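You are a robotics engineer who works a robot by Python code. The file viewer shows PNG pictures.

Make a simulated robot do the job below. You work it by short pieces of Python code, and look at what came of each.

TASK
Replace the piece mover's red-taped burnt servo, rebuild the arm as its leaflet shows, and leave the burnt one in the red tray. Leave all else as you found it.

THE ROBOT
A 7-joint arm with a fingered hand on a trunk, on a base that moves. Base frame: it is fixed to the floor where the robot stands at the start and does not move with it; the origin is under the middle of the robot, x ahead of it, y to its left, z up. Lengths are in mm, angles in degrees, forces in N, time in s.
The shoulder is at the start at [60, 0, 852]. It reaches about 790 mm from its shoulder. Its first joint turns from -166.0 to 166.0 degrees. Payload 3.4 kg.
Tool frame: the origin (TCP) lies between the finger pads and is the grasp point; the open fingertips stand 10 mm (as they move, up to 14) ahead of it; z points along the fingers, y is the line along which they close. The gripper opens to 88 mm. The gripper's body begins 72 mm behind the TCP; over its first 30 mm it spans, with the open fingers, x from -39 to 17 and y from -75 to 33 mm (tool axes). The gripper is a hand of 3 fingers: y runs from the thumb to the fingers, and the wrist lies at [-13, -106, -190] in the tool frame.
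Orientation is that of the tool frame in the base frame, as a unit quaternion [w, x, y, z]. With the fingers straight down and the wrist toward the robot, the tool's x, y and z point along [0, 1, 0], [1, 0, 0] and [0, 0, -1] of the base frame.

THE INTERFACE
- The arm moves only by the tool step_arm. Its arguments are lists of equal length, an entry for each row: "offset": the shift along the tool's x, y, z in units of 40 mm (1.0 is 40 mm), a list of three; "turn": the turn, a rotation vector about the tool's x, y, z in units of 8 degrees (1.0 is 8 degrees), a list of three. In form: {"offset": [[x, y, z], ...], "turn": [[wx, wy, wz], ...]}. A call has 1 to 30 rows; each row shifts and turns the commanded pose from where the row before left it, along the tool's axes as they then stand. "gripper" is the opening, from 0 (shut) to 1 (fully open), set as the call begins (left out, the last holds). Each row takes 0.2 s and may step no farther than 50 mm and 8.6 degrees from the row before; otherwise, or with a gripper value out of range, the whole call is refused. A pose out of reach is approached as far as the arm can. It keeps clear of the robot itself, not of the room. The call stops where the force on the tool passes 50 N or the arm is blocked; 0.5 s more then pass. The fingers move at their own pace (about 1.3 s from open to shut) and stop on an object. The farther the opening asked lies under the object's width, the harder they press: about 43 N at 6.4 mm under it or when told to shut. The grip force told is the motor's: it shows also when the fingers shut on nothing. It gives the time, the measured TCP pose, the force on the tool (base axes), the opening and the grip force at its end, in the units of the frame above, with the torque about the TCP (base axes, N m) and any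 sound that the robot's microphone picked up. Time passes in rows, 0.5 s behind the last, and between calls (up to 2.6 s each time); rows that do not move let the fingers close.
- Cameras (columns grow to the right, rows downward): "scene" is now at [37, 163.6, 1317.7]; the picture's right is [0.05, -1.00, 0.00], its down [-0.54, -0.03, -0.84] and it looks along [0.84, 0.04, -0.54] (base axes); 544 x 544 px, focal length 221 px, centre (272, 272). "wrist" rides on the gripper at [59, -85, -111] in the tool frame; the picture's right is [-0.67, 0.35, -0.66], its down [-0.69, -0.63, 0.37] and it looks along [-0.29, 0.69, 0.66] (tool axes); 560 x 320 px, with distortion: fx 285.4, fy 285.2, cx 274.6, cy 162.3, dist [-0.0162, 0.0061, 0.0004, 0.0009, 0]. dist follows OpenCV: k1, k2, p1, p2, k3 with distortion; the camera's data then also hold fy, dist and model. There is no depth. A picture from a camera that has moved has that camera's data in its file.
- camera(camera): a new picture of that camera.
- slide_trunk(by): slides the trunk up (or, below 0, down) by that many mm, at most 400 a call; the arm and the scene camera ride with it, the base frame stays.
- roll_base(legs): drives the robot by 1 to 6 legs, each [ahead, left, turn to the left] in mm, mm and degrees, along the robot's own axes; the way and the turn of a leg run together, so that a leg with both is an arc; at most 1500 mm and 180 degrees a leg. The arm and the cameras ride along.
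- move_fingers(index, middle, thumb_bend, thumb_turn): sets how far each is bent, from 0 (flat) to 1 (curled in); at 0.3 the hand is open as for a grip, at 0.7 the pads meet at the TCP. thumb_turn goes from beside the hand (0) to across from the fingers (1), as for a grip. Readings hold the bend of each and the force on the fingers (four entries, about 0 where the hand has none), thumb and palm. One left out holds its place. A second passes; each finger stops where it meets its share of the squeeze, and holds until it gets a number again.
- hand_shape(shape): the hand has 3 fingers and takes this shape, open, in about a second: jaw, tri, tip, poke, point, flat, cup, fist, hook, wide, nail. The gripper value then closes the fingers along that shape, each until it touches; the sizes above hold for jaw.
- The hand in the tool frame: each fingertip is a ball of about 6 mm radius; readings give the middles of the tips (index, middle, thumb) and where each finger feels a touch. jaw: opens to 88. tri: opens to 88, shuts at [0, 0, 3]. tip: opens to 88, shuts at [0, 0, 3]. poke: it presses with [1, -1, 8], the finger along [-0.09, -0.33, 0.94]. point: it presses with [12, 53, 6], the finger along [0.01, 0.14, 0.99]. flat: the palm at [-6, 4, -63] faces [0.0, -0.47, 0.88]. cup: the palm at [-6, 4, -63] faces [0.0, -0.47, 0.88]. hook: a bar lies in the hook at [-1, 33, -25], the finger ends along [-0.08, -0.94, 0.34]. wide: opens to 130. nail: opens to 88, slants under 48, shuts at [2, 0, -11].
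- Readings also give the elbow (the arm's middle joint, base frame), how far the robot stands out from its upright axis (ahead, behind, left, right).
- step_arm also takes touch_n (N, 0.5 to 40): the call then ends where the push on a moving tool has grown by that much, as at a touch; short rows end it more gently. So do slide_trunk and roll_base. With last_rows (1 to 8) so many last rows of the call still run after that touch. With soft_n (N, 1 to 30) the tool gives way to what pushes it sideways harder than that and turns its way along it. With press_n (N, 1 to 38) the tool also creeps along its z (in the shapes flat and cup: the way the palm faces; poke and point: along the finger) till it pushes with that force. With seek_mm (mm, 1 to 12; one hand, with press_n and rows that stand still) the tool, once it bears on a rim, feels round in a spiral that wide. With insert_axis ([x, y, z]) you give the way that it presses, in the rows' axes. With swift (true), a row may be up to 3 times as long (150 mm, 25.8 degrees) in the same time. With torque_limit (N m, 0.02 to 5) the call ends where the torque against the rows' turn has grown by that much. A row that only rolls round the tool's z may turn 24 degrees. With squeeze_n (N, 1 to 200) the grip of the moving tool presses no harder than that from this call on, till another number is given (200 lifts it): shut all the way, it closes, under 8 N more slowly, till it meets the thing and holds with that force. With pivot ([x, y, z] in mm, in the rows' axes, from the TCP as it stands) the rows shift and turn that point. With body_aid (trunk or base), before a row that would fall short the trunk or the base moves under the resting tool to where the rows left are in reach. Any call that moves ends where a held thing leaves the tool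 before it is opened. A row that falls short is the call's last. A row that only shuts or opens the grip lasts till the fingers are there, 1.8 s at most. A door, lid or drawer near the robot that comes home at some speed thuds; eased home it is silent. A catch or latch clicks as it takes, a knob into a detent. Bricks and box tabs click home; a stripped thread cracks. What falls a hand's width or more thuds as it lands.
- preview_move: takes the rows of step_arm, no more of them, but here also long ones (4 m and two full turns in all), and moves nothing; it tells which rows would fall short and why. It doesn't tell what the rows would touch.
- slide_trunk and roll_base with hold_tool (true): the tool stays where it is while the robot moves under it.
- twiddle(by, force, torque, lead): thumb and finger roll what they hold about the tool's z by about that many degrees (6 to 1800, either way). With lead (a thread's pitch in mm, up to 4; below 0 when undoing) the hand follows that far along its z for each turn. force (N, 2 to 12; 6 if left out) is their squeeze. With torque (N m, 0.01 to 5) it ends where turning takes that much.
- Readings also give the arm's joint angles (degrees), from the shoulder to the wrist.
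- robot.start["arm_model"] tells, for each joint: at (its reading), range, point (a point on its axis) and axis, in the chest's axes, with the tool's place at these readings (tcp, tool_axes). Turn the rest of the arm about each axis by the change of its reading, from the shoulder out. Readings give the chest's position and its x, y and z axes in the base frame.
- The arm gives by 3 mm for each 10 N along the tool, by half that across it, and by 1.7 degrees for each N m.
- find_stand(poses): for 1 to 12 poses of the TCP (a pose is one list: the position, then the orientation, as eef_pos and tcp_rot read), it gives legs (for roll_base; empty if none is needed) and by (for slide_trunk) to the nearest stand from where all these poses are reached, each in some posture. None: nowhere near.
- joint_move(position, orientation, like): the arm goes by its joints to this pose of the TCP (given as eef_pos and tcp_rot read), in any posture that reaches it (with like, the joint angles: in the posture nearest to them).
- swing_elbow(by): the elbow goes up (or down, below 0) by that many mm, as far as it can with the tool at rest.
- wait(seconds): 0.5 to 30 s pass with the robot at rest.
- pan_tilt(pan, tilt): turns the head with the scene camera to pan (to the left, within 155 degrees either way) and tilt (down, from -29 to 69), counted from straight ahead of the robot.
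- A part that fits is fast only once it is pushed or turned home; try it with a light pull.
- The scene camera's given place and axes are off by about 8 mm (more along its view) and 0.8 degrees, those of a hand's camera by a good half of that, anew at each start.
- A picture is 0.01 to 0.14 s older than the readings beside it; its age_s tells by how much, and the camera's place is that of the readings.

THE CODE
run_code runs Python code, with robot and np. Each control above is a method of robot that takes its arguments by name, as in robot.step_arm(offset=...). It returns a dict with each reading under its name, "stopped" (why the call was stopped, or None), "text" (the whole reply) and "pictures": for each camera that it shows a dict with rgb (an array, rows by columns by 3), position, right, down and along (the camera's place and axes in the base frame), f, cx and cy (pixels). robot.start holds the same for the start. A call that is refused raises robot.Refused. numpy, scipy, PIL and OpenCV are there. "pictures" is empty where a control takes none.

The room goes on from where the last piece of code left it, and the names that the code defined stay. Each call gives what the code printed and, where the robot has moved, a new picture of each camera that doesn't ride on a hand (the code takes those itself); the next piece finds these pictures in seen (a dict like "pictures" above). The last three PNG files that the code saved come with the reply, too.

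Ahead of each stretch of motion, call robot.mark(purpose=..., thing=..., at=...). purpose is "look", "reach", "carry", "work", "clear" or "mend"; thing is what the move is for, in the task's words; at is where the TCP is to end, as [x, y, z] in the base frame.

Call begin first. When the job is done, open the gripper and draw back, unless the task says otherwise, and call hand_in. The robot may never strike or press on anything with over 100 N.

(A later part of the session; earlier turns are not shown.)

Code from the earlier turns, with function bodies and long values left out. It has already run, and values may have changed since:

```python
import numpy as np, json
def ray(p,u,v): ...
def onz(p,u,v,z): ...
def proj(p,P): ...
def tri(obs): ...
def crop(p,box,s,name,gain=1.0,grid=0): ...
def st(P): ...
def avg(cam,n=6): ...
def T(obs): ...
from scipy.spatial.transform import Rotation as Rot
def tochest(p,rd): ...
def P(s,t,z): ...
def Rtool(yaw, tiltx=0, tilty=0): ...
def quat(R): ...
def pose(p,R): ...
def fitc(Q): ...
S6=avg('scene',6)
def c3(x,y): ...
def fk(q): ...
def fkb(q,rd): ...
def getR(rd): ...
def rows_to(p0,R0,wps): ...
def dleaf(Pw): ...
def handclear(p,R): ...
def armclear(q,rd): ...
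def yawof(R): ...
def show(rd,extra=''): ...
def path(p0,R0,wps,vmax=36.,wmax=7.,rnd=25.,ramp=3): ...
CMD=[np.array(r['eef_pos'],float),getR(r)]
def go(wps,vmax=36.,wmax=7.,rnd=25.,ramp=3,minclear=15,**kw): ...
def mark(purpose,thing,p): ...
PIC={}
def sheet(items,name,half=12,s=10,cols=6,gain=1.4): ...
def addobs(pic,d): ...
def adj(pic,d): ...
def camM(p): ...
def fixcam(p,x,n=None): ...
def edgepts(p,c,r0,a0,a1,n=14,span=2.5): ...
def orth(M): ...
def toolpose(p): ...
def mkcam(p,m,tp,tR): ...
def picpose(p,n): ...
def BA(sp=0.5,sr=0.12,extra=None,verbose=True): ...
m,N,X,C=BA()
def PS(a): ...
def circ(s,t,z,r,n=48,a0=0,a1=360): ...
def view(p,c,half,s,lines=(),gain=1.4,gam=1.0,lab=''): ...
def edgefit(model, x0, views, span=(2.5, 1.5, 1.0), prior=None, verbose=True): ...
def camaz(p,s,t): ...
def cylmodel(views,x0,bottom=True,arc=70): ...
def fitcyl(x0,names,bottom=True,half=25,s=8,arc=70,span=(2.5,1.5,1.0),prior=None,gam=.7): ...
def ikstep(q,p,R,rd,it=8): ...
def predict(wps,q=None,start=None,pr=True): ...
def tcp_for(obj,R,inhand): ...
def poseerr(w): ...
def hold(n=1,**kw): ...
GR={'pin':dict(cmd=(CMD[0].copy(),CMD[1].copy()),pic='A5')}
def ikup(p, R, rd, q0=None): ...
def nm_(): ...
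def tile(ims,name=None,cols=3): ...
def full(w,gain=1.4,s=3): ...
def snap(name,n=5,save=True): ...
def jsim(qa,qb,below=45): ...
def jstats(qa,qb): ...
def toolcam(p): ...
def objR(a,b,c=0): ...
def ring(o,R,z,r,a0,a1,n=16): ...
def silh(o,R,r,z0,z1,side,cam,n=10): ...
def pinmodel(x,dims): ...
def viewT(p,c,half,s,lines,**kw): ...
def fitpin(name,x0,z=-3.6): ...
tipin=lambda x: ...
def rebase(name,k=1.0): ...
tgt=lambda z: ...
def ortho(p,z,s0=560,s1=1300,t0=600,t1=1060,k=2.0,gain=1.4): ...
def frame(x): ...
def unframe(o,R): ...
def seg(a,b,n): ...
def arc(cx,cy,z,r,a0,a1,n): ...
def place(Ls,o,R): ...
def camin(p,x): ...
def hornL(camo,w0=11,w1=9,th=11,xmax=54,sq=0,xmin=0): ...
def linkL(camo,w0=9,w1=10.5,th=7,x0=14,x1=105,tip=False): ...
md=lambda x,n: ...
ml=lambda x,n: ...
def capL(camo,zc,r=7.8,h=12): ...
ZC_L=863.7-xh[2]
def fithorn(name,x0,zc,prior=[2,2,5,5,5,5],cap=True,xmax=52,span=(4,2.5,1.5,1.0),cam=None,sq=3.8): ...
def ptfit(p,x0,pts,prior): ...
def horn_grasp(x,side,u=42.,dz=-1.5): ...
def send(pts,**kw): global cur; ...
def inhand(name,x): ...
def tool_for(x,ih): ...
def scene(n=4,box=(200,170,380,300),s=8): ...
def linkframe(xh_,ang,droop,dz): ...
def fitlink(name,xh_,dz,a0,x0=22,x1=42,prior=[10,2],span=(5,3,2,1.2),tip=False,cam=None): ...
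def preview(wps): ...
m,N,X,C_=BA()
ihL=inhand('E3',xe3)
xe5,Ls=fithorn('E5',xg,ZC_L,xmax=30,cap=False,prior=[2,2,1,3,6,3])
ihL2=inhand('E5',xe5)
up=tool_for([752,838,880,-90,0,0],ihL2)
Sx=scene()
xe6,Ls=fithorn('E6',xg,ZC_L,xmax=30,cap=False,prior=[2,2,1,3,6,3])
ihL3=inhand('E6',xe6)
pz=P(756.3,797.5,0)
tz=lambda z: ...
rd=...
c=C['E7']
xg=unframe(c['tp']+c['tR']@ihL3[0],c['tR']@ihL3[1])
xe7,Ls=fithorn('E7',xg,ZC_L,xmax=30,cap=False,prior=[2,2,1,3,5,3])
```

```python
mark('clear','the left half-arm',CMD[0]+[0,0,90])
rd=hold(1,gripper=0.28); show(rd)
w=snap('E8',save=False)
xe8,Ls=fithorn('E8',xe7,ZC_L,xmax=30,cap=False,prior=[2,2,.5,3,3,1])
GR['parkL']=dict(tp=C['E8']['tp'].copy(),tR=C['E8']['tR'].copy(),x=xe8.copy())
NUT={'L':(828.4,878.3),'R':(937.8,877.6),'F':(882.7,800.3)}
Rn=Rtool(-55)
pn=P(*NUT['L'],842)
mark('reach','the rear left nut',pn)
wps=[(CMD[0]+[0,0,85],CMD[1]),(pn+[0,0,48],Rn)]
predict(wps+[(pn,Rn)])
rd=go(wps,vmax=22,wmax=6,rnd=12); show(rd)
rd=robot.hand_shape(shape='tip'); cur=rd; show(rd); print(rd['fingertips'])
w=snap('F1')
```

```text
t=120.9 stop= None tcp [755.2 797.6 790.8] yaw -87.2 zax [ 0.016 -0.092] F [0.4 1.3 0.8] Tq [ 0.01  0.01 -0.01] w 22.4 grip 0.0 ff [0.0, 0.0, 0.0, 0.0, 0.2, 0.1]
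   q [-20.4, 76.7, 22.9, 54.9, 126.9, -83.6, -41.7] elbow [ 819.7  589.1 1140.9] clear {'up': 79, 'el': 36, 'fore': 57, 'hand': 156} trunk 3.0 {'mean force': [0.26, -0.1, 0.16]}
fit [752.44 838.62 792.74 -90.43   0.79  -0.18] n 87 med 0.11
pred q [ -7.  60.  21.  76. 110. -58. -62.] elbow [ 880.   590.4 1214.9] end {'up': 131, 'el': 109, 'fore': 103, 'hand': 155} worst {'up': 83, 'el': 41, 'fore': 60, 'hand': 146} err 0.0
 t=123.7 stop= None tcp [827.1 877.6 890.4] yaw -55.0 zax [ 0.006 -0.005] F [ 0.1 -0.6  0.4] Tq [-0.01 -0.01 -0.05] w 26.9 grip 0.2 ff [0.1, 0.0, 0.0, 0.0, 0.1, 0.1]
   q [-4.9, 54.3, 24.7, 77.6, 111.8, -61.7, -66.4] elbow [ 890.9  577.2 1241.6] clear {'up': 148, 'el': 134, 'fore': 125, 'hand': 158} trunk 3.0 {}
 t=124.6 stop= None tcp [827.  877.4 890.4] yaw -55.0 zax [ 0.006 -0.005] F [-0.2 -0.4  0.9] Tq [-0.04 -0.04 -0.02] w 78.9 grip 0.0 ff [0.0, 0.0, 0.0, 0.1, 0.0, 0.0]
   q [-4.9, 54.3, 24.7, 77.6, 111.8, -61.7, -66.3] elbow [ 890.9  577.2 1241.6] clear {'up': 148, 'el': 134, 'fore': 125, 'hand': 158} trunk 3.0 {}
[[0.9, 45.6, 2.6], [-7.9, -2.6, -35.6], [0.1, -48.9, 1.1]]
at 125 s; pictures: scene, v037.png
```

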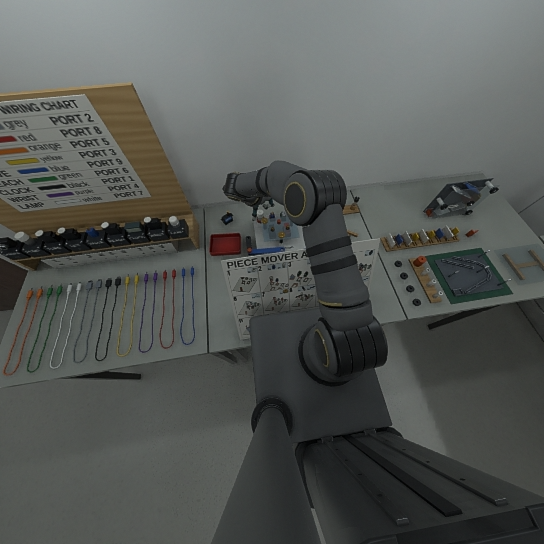

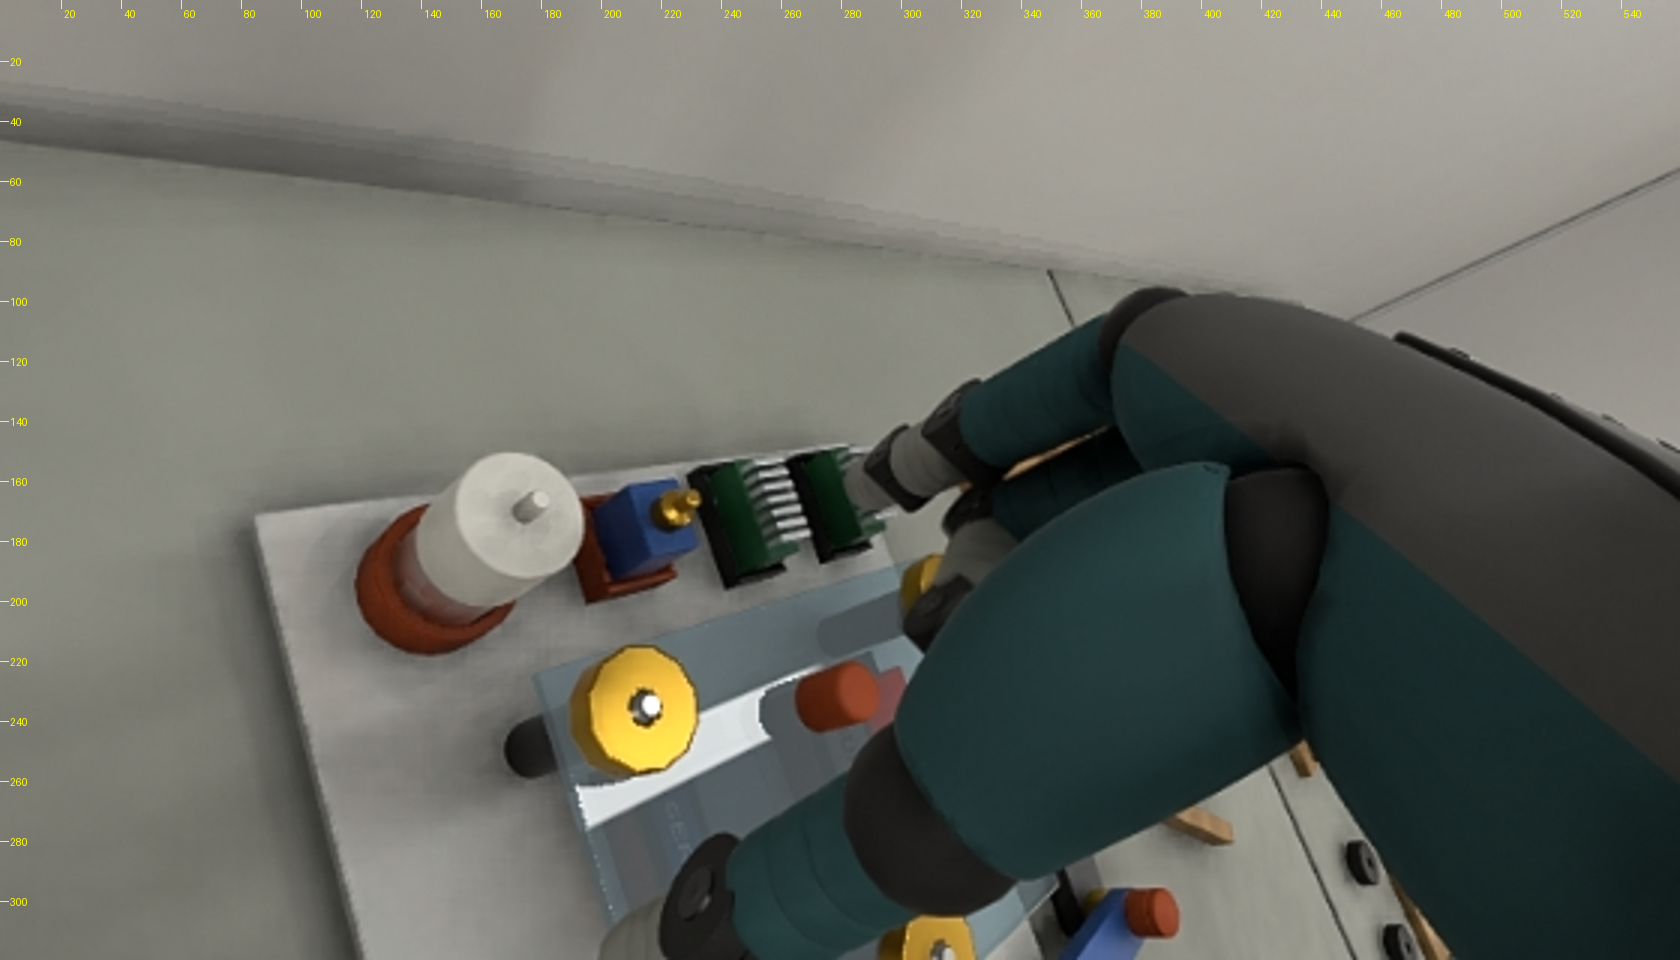

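```python
def ptoff(name,uv,land):
    # lateral error of this picture's pose, from one landmark of known height
    c=C[name]; Xw=X[land] if isinstance(land,str) else land; d=Xw-onz(c,*uv,Xw[2]); return d
def shiftcam(name,d):
    c=C[name]; C[name]=mkcam(PIC[name],m,c['tp']+d,c['tR'])
d=ptoff('F1',c3(651,705),'nutL'); print(st(d),poseerr(PIC['F1'])); shiftcam('F1',d*0.7)
rebase('F1',0.8)
pn=P(*NUT['L'],841.3)-Rn@np.array([0.3,-0.3,0])
rd=go([(pn+[0,0,16],Rn)],vmax=10,ramp=2,gripper=0.46); show(rd); print(rd['fingertips'])
rd=go([(pn,Rn)],vmax=4,ramp=1,touch_n=2); show(rd)
w=snap('F2',save=False); print(poseerr(w))
xn,ims=fitcyl([*NUT['L'],841.2,12.6,7.5],['F2'],prior=[3,3,.01,.3,.3],half=60,s=7,arc=50)
print('nut in hand',C['F2']['tR'].T@(P(*xn[:3])-C['F2']['tp']))
tile(ims)
```

```text
[ 0.2 -0.2  0. ] (array([-1. , -0.4,  0.2]), array([-0.31, -0.04,  0.08]))
 t=128.8 stop= None tcp [830.1 880.3 857.7] yaw -55.0 zax [-0.002 -0.004] F [ 0.8 -0.4 -1.1] Tq [ 0.01 -0.07  0.  ] w 39.7 grip 0.1 ff [0.0, 0.0, 0.0, 0.0, 0.0, 0.0]
   q [-5.5, 58.7, 23.3, 76.2, 109.8, -59.2, -63.7] elbow [ 885.6  589.3 1221.4] clear {'up': 135, 'el': 115, 'fore': 110, 'hand': 157} trunk 3.0 {}
[[0.9, 26.3, 3.2], [-7.2, -3.0, -39.0], [0.6, -25.7, 2.2]]
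 t=130.3 stop= None tcp [829.  879.5 840.4] yaw -55.0 zax [-0.002 -0.004] F [0.5 0.6 0.7] Tq [ 0.03  0.01 -0.02] w 40.3 grip 0.0 ff [0.0, 0.0, 0.1, 0.0, 0.0, 0.1]
   q [-6.0, 60.8, 22.6, 75.5, 108.8, -58.3, -62.4] elbow [ 885.   587.9 1214.3] clear {'up': 129, 'el': 106, 'fore': 103, 'hand': 157} trunk 3.0 {}
(array([ 0.1,  1. , -0.2]), array([-0.03,  0.22,  0.04]))
fit [828.08 879.49 841.2   12.44   8.06] n 55 med 0.24
nut in hand [ 0.65993276 -0.50343494 -0.11910154]
at 130 s; pictures: scene, v038.png
```

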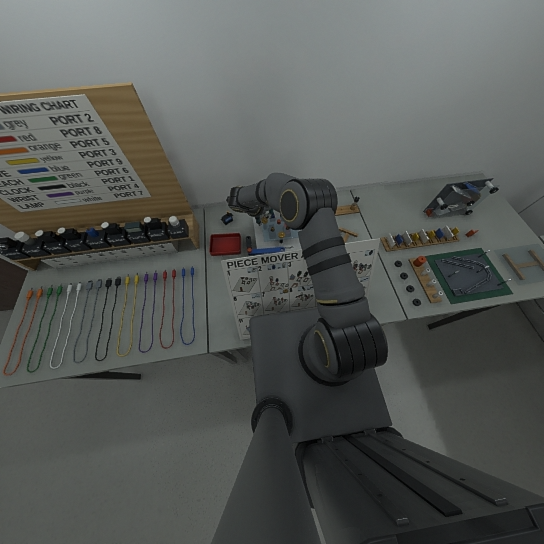

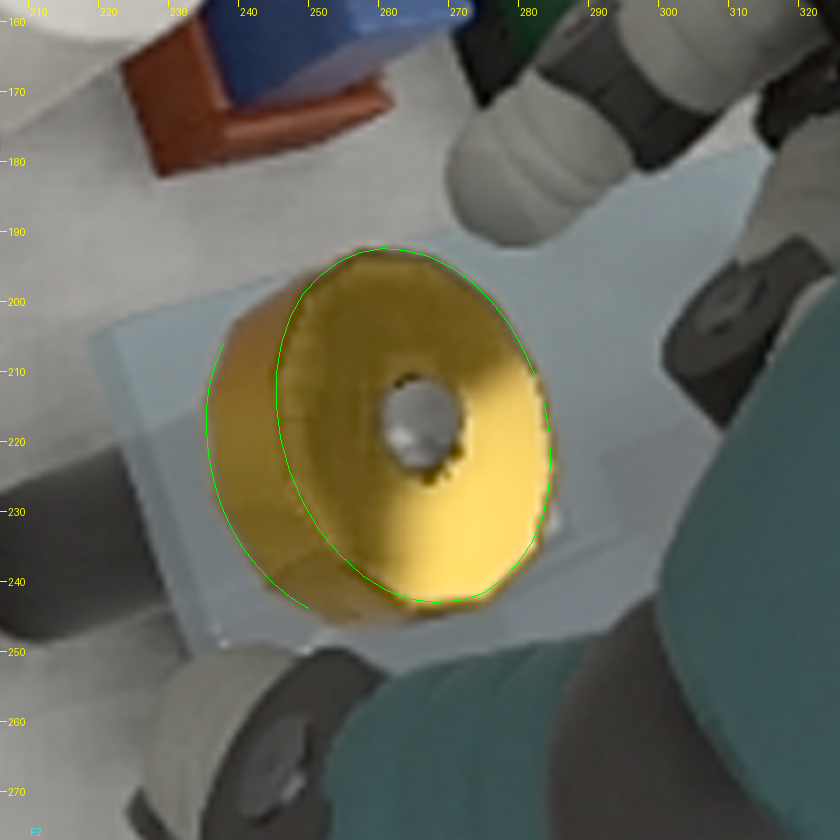

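```python
mark('work','the rear left nut, unscrew',pn+[0,0,6])
rd=robot.twiddle(by=-360,lead=-1.25,force=8); cur=rd; show(rd); print(rd['text'])
w=snap('F3',save=False)
tile([viewT(PIC[k],(262,218),55,7,[],gam=.7) for k in('F2','F3')])
```

```text
t=190.3 stop= the grip shut on nothing tcp [828.1 877.  851. ] yaw -8.4 zax [0.01  0.001] F [-0.6  0.4 -0.2] Tq [-0.01  0.01  0.03] w 0.0 grip 17.6 ff [0.0, 0.0, 0.0, 0.0, 0.1, 0.0]
   q [3.6, 49.0, 21.5, 95.9, 86.5, -24.3, -81.6] elbow [ 925.2  568.6 1259.6] clear {'up': 161, 'el': 155, 'fore': 96, 'hand': 117} trunk 3.0 {'mean force': [0.09, 0.2, 0.04]}
clock: 190.3
eef_pos: [1205.5, 40.9, 851.0]
tcp_rot: [0.005, 0.447, 0.895, -0.001]
contact_force: [-0.2, 0.7, -0.2]
mean force: [0.09, 0.2, 0.04]
torque: [0.0, 0.01, 0.03]
gripper_width: 0.0
finger_force: 17.6
shape: tip
bend: [0.73, 0.94, 0.7, 1.0]
finger forces: [0.0, 0.0, 0.0, 0.0, 0.1, 0.0]
fingertips: [[3.2, -4.5, 0.8], [-8.5, -3.4, -40.7], [-6.3, 1.1, 0.4]]
joint angles: [3.6, 49.0, 21.5, 95.9, 86.5, -24.3, -81.6]
elbow: [1057.6, -246.6, 1259.6]
trunk travel left (down, up): [-587.0, 3.0]
robot x, y, heading: [856.7, -437.8, 44.7]
stands out: [620.0, 264.0, 271.0, 263.0]
chest position: [857.5, -439.4, 1112.7]
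chest axes: [[0.7107, 0.7035, 0.0], [-0.7035, 0.7107, -0.0007], [-0.0005, 0.0005, 1.0]]
head pan, tilt: [-8.1, 63.9]
fingers rolled: -258.0
strokes: 6
stopped: the grip shut on nothing
at 191 s; pictures: scene, v039.png
```

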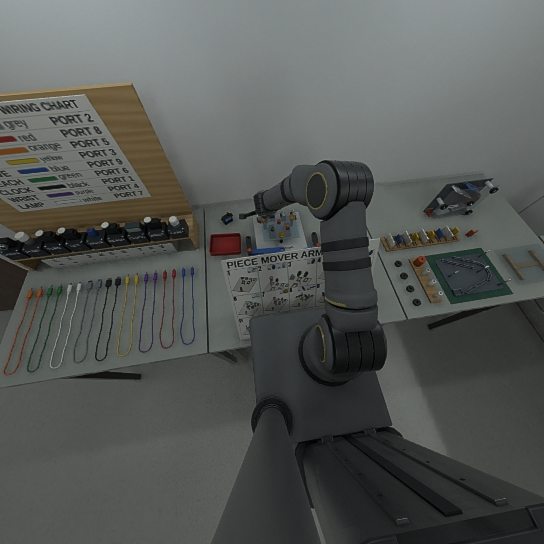

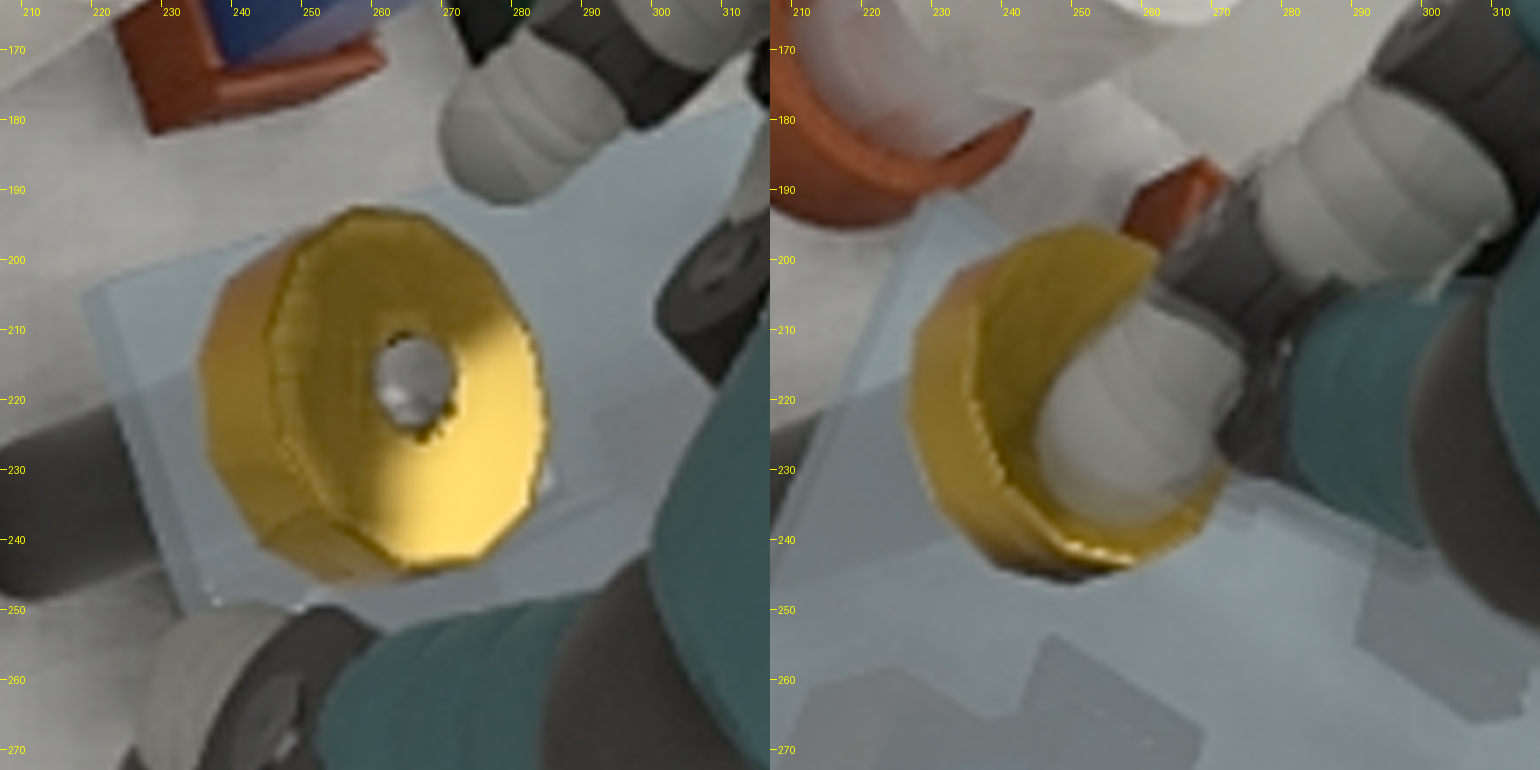

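```python
CMD[:]=[np.array(cur['eef_pos'],float),Rtool(yawof(getR(cur)))]
mark('mend','the rear left nut',pn)
rd=hold(1,gripper=0.46); show(rd)
w=snap('F4'); print(poseerr(w))
tile([viewT(PIC['F4'],(255,220),40,10,[],gam=.7)])
```

```text
t=191.8 stop= None tcp [828.1 877.  851. ] yaw -8.4 zax [0.01  0.001] F [-0.8  0.  -0.2] Tq [-0.   -0.03 -0.01] w 40.3 grip 0.0 ff [0.1, 0.1, 0.0, 0.0, 0.1, 0.0]
   q [3.6, 49.0, 21.5, 95.9, 86.5, -24.3, -81.6] elbow [ 925.2  568.6 1259.6] clear {'up': 161, 'el': 155, 'fore': 96, 'hand': 117} trunk 3.0 {'mean force': [-0.21, 0.0, -0.05]}
(array([-0.3, -0.4,  0.6]), array([-0.35, -0.4 ,  0.1 ]))
at 192 s; pictures: scene, v040.png, v041.png
```

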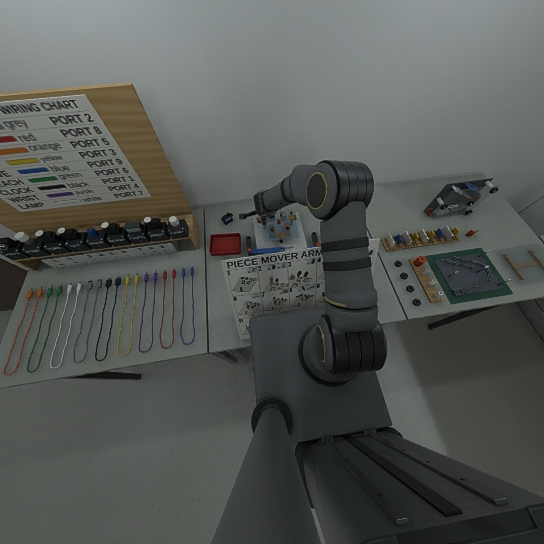

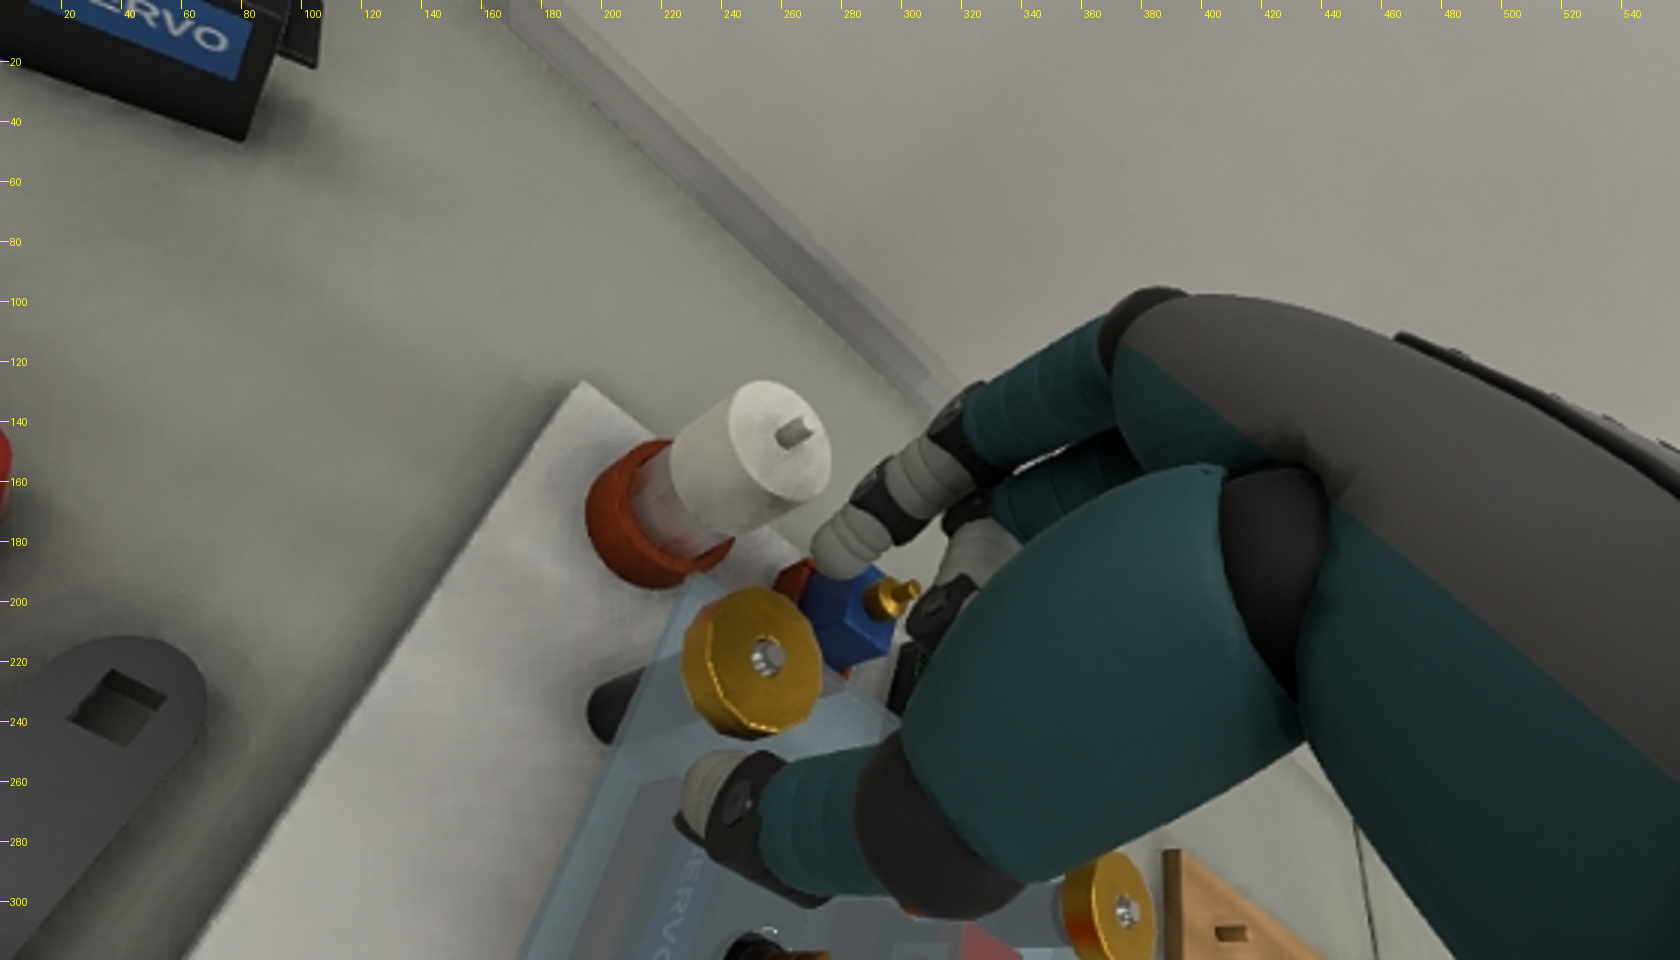

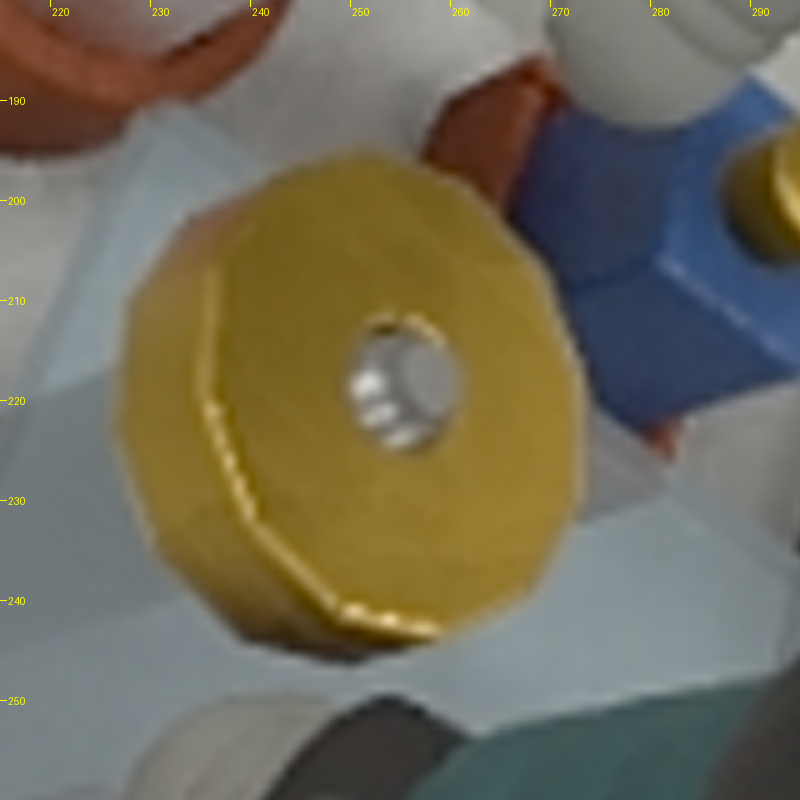

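```python
def nutL_(x,camo,top_only=False,rc=13.0,h=8.0):
    # x: s,t,ztop,angle ; returns edge pieces of the outline
    Ls=[]; az=np.degrees(np.arctan2(camo[1]-x[1],camo[0]-x[0]))
    for k in range(12):
        a0,a1=np.radians(x[3]+30*k),np.radians(x[3]+30*k+30)
        A=np.array([np.cos(a0),np.sin(a0),0])*rc;B=np.array([np.cos(a1),np.sin(a1),0])*rc
        Ls.append((k,A,B))
    return Ls
def fitnut(name,x0,prior=[2,2,.01,15],cam=None,skip=None,span=(2,1.3,1.0),rc=13.05,h=7.6,dz=-0.35,verbose=True):
    p=cam or C[name]; co=st(p['position']); az=np.degrees(np.arctan2(co[1]-x0[1],co[0]-x0[0]))
    rel=[((x0[3]+30*k+15-az+180)%360)-180 for k in range(12)]
    use=[(k,dz if abs(r_)>=100 else -h) for k,r_ in enumerate(rel) if (abs(r_)>=100 or abs(r_)<=78) and not(skip and skip(r_))]
    def md(x,n):
        out=[]
        for k,z in use:
            a0,a1=np.radians(x[3]+30*k),np.radians(x[3]+30*k+30)
            A=np.array([np.cos(a0),np.sin(a0),0])*rc;B=np.array([np.cos(a1),np.sin(a1),0])*rc
            out.append(PS(seg(A+(B-A)*.12,A+(B-A)*.88,6)+[x[0],x[1],x[2]+z]))
        return out
    x=edgefit(md,x0,{name:p},prior=prior,span=span,verbose=verbose); return x,md(x,name)
def fitnut_any(name,s,t,z,**kw):
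    best=None;p=kw.get('cam') or C[name]
    import io,contextlib
    for a in(0,7.5,15,22.5):
        f=io.StringIO()
        with contextlib.redirect_stdout(f): x,Ls=fitnut(name,np.array([s,t,z,a]),**kw)
        med=float(f.getvalue().split('med')[-1])
        if best is None or med<best[0]: best=(med,x,Ls)
    print(name,'nut',best[1].round(2),'ang',round(best[1][3]%30,1),'med',best[0]); return best[1],best[2]
ims=[]
for k,uv in(('F1',c3(651,705)),('F2',(267.2,217.0)),('F4',(258.1,218.1))):
    Xs=onz(C[k],*uv,843.0); s_=st(Xs); print(k,'stud',s_)
    x,Ls=fitnut_any(k,s_[0],s_[1],841.2,prior=[.1,.1,3,15]); ims.append(view(C[k],x[:3],35,7.5,Ls+[Xs[None]],gam=.7,lab=k))
tile(ims)
```

```text
F1 stud [828.  878.3 843. ]
F1 nut [828.06 878.   840.7   26.82] ang 26.8 med 0.29
F2 stud [827.1 879.4 843. ]
F2 nut [827.87 879.39 841.36  28.44] ang 28.4 med 0.2
F4 stud [828.3 878.7 843. ]
F4 nut [828.16 878.88 841.15   2.67] ang 2.7 med 0.18
at 192 s; pictures: v042.png
```

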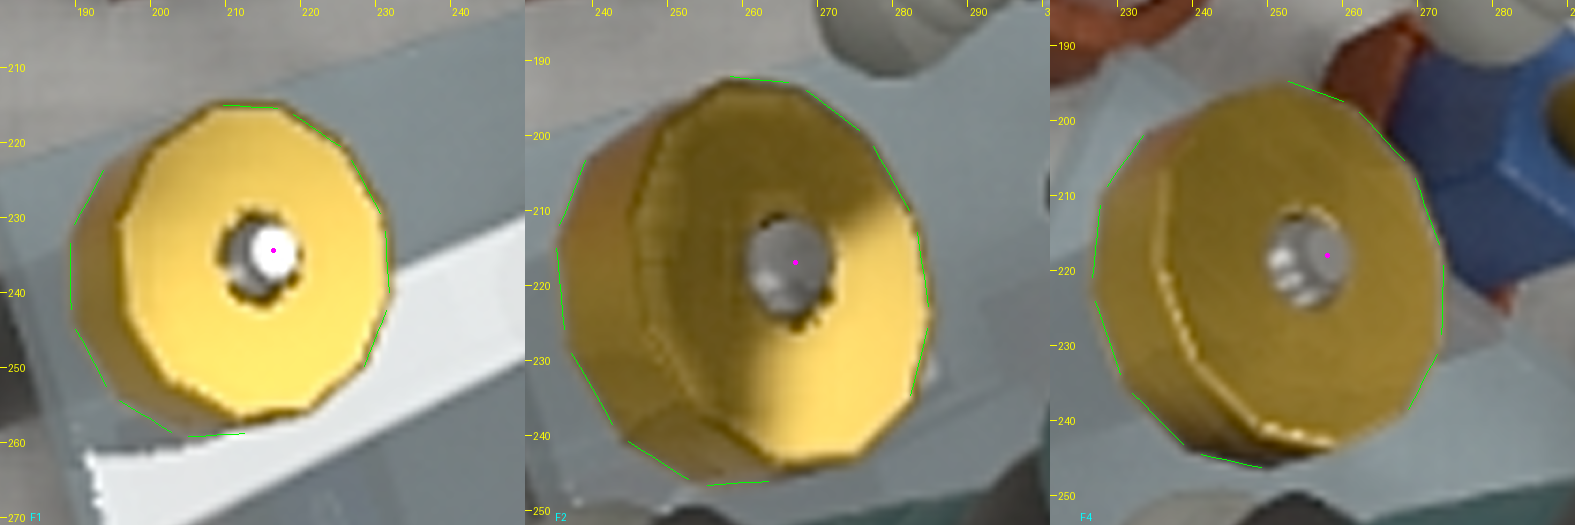

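```python
rebase('F4')
cn=P(828.3,878.6,0)
def nutpose(cn,z,yaw,ih=(-1.0,0.3)):
    R=Rtool(yaw); return cn+[0,0,z]-R@np.array([ih[0],ih[1],0]),R
mark('mend','the rear left nut',nutpose(cn,841,-70)[0])
rd=go([nutpose(cn,866,-40),nutpose(cn,866,-70)],vmax=10,wmax=8,ramp=2)
rd=robot.hand_shape(shape='jaw'); cur=rd
rd=hold(3,gripper=0.45)
rd=go([nutpose(cn,840.8,-70)],vmax=5,ramp=1,touch_n=2); show(rd)
w=snap('F5',save=False); print(poseerr(w))
x5n,Ls=fitnut_any('F5',828.3,878.6,841.2)
print('nut in hand',C['F5']['tR'].T@(P(*x5n[:3])-C['F5']['tp']))
rd=hold(1,gripper=0.0,squeeze_n=16); show(rd); print(rd['fingertips'])
w=snap('F6',save=False)
tile([viewT(PIC[k],(262,218),55,7,[],gam=.7) for k in('F5','F6')])
```

```text
t=198.7 stop= None tcp [827.  878.9 842.1] yaw -69.7 zax [-0.003  0.003] F [ 0.1 -1.1  0.1] Tq [-0.01 -0.03 -0.01] w 38.5 grip 0.0 ff [0.0, 0.1, 0.1, 0.1, 0.1, 0.0]
   q [-9.0, 65.9, 22.5, 65.0, 115.4, -68.7, -56.9] elbow [ 872.1  597.  1191. ] clear {'up': 113, 'el': 84, 'fore': 101, 'hand': 177} trunk 3.0 {}
(array([-0.1, -0.5,  1.5]), array([ 0.34, -0.02,  0.32]))
F5 nut [828.87 879.18 841.2    2.89] ang 2.9 med 0.1
nut in hand [-0.23592095  1.28636444  1.14334299]
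 t=200.5 stop= None tcp [827.3 879.4 841.8] yaw -69.7 zax [-0.003  0.003] F [ 0.7  2.3 -0.6] Tq [ 0.03 -0.01  0.02] w 18.3 grip 16.1 ff [9.5, 4.4, 0.1, 0.2, 11.6, 0.0]
   q [-8.9, 65.9, 22.5, 65.0, 115.4, -68.6, -56.9] elbow [ 872.1  597.  1191. ] clear {'up': 112, 'el': 84, 'fore': 101, 'hand': 177} trunk 3.0 {'mean force': [0.89, -0.16, 0.08], 'touch': [[4.7, 13.1, 3.5], [-7.2, 10.2, 3.1], [-0.9, -11.4, 2.1]]}
[[4.8, 15.5, 2.4], [-10.0, 13.3, 2.7], [0.0, -16.0, 1.7]]
at 201 s; pictures: scene, v043.png
```

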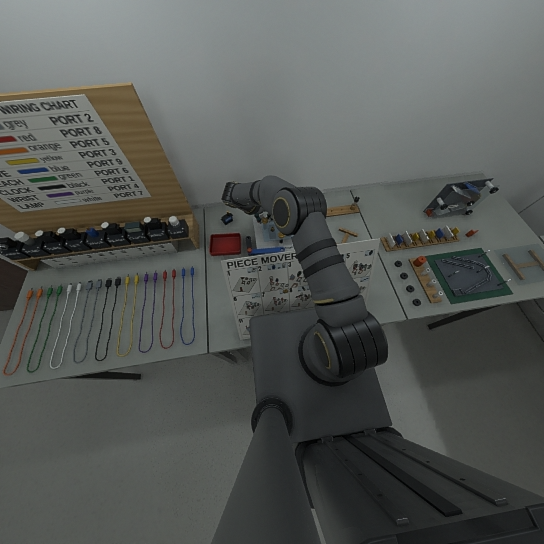

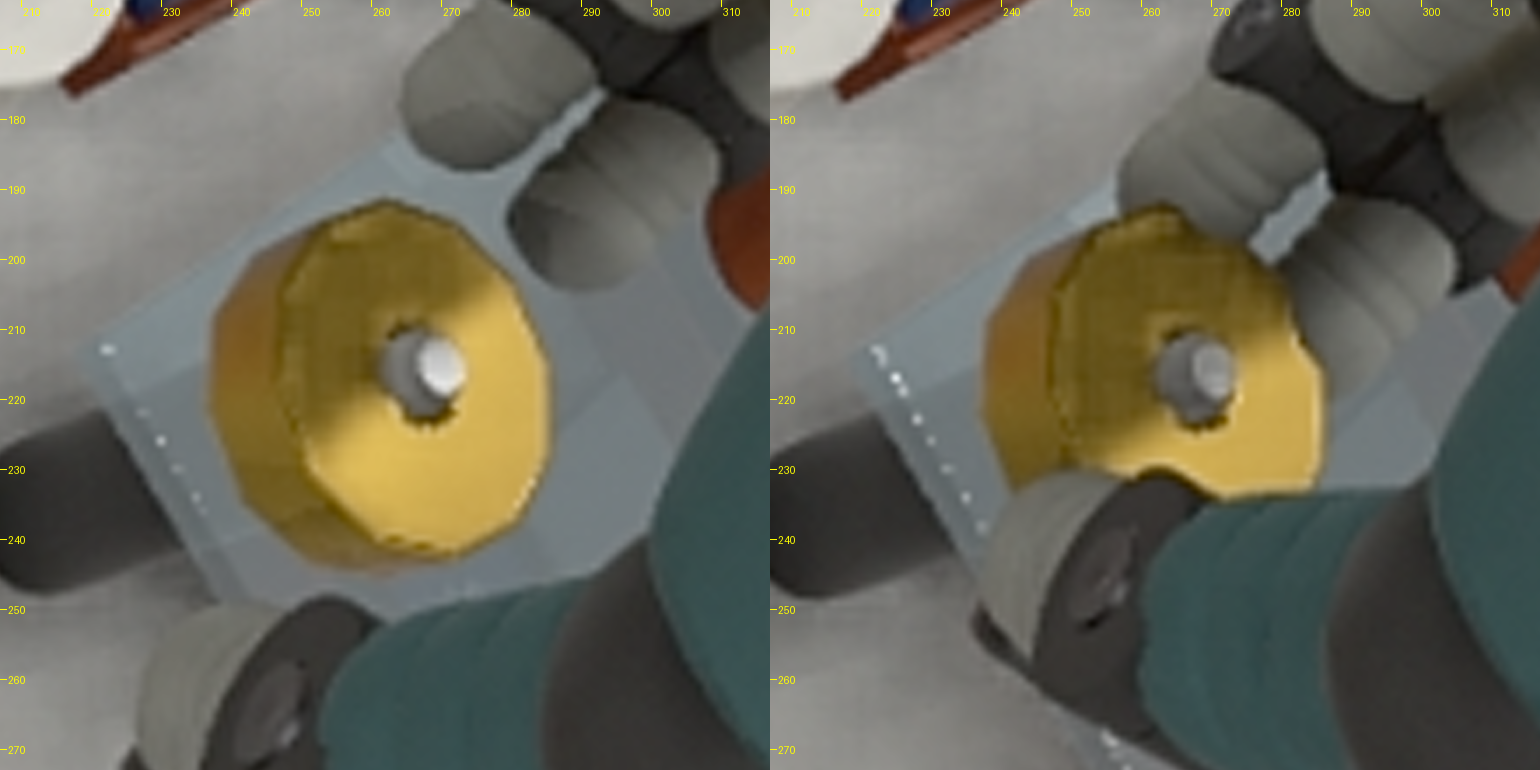

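```python
def turn_about(axis_pt,deg,dz=0,step=8.0,**kw):
    p0,R0=CMD[0].copy(),CMD[1].copy(); n=int(np.ceil(abs(deg)/step)); pts=[]
    for i in range(1,n+1):
        Rz=Rot.from_euler('z',deg*i/n,degrees=True).as_matrix()
        pts.append((axis_pt+Rz@(p0-axis_pt)+[0,0,dz*i/n],Rz@R0))
    return send(pts,**kw)
ax=CMD[0]+CMD[1]@np.array([-0.24,1.29,0])
mark('work','the rear left nut, unscrew',CMD[0])
rd=turn_about(ax,14,dz=-1.0,step=5); show(rd); print(rd['fingertips'])
w=snap('F7',save=False)
x7n,Ls=fitnut_any('F7',828.3,878.6,841.2,skip=lambda r_:abs(r_)>130 or -100<r_<-10)
tile([viewT(PIC[k],(262,218),55,7,[],gam=.7) for k in('F6',)]+[view(C['F7'],(262,218),55,7,Ls,gam=.7)])
```

```text
t=201.6 stop= None tcp [828.2 877.1 841.1] yaw -56.5 zax [0.002 0.004] F [ 2.5 -0.9  2.7] Tq [-0.01 -0.04 -0.12] w 17.5 grip 16.6 ff [10.9, 9.3, 0.0, 0.1, 15.1, 0.1]
   q [-6.8, 61.1, 22.3, 75.0, 109.2, -59.1, -61.0] elbow [ 879.3  590.6 1210. ] clear {'up': 129, 'el': 106, 'fore': 102, 'hand': 156} trunk 3.0 {'touch': [[2.5, 12.6, 3.1], [-7.9, 10.4, 2.5], [2.1, -12.2, 1.6]]}
[[4.8, 15.5, 2.4], [-9.1, 12.7, 2.8], [1.8, -15.9, 1.5]]
F7 nut [828.25 878.89 841.2    2.38] ang 2.4 med 0.13
at 202 s; pictures: scene, v044.png
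```

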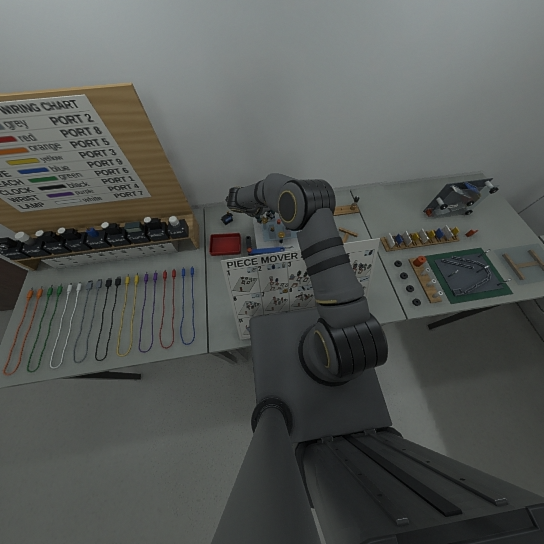

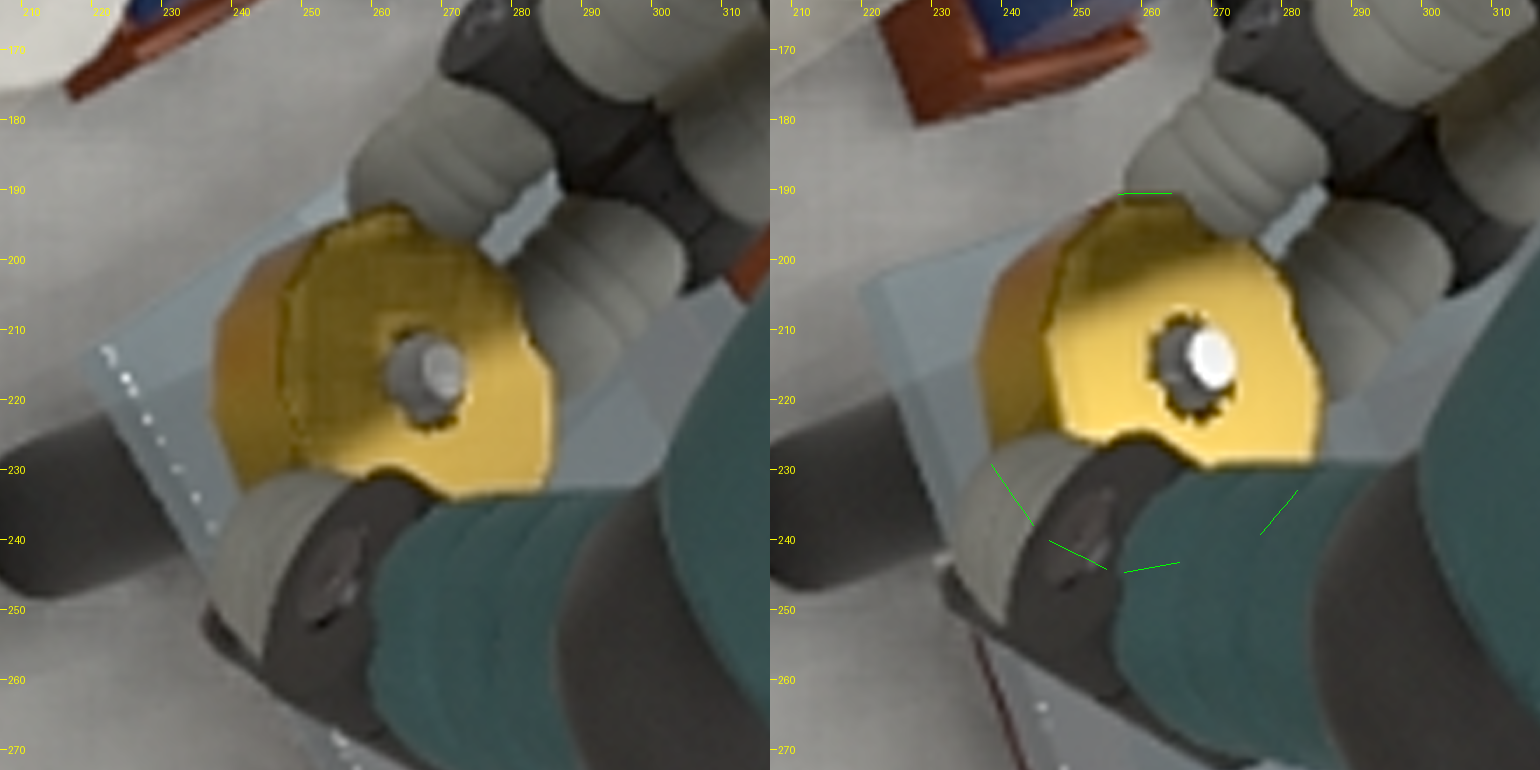

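```python
sk=lambda r_:abs(r_)>130 and r_<0 or 20<r_<150 or abs(r_)>150
rd=turn_about(ax,18,dz=0,step=5,squeeze_n=24,gripper=0.0); show(rd); print(rd['fingertips'])
w=snap('F8',n=2,save=False)
x7n,Ls7=fitnut_any('F7',828.3,878.6,841.2,skip=sk)
x8n,Ls=fitnut_any('F8',828.3,878.6,841.2,skip=sk)
tile([view(C['F7'],(262,218),55,7,Ls7,gam=.7),view(C['F8'],(262,218),55,7,Ls,gam=.7)])
```

```text
t=202.9 stop= None tcp [825.9 879.5 840.3] yaw -38.1 zax [0.002 0.006] F [-0.2  3.9  1.3] Tq [ 0.01  0.01 -0.14] w 16.1 grip 24.1 ff [16.7, 11.9, 0.0, 0.0, 25.3, 0.0]
   q [-3.4, 55.8, 21.9, 85.4, 100.0, -45.9, -67.3] elbow [ 895.5  584.  1233.2] clear {'up': 143, 'el': 127, 'fore': 100, 'hand': 136} trunk 3.0 {'touch': [[1.9, 12.6, 3.6], [-8.1, 11.1, 3.2], [3.3, -10.4, 1.9]]}
[[1.7, 15.9, 3.7], [-8.8, 14.1, 3.4], [4.3, -14.0, 2.4]]
F7 nut [828.72 878.58 841.2    2.64] ang 2.6 med 0.07
F8 nut [828.07 879.7  841.2    3.86] ang 3.9 med 0.09
at 203 s; pictures: scene, v045.png
```

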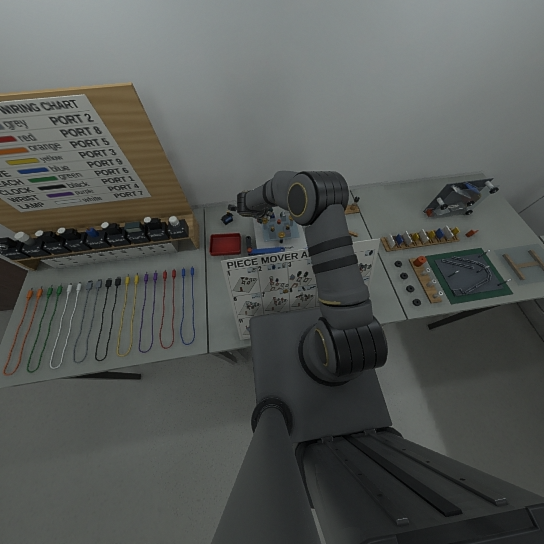

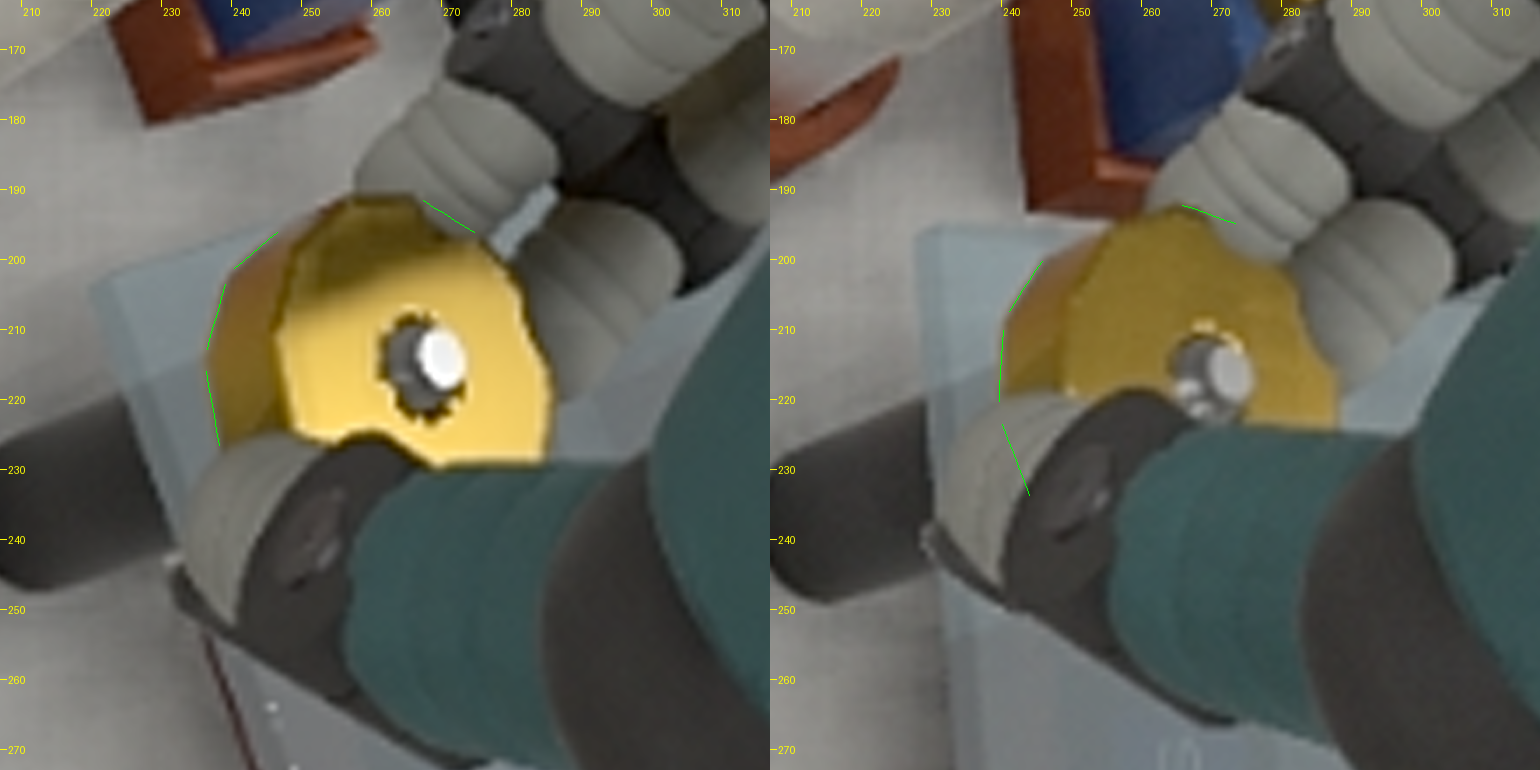

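```python
rd=turn_about(ax,20,dz=0,step=5); show(rd); print(rd['fingertips'])
w=snap('F9',n=2,save=False)
x9n,Ls=fitnut_any('F9',828.3,878.6,841.2,skip=sk)
tile([view(C['F9'],(262,218),55,7,Ls,gam=.7)])
```

```text
t=204.1 stop= None tcp [824.2 879.7 840.7] yaw -18.0 zax [-0.005  0.005] F [-4.3  6.3  0.7] Tq [ 0.02 -0.01 -0.06] w 16.4 grip 23.8 ff [17.3, 12.9, 0.1, 0.0, 25.0, 0.1]
   q [0.7, 52.0, 21.0, 92.8, 89.0, -30.7, -74.4] elbow [ 913.6  577.  1249.9] clear {'up': 153, 'el': 143, 'fore': 95, 'hand': 123} trunk 3.0 {'touch': [[0.4, 11.8, 3.2], [-7.6, 12.6, 3.6], [-0.7, -11.9, 1.3]]}
[[0.0, 14.7, 2.9], [-9.3, 15.7, 4.5], [-0.3, -15.2, 2.1]]
F9 nut [828.33 878.64 841.2    4.29] ang 4.3 med 0.06
at 204 s; pictures: scene, v046.png
```

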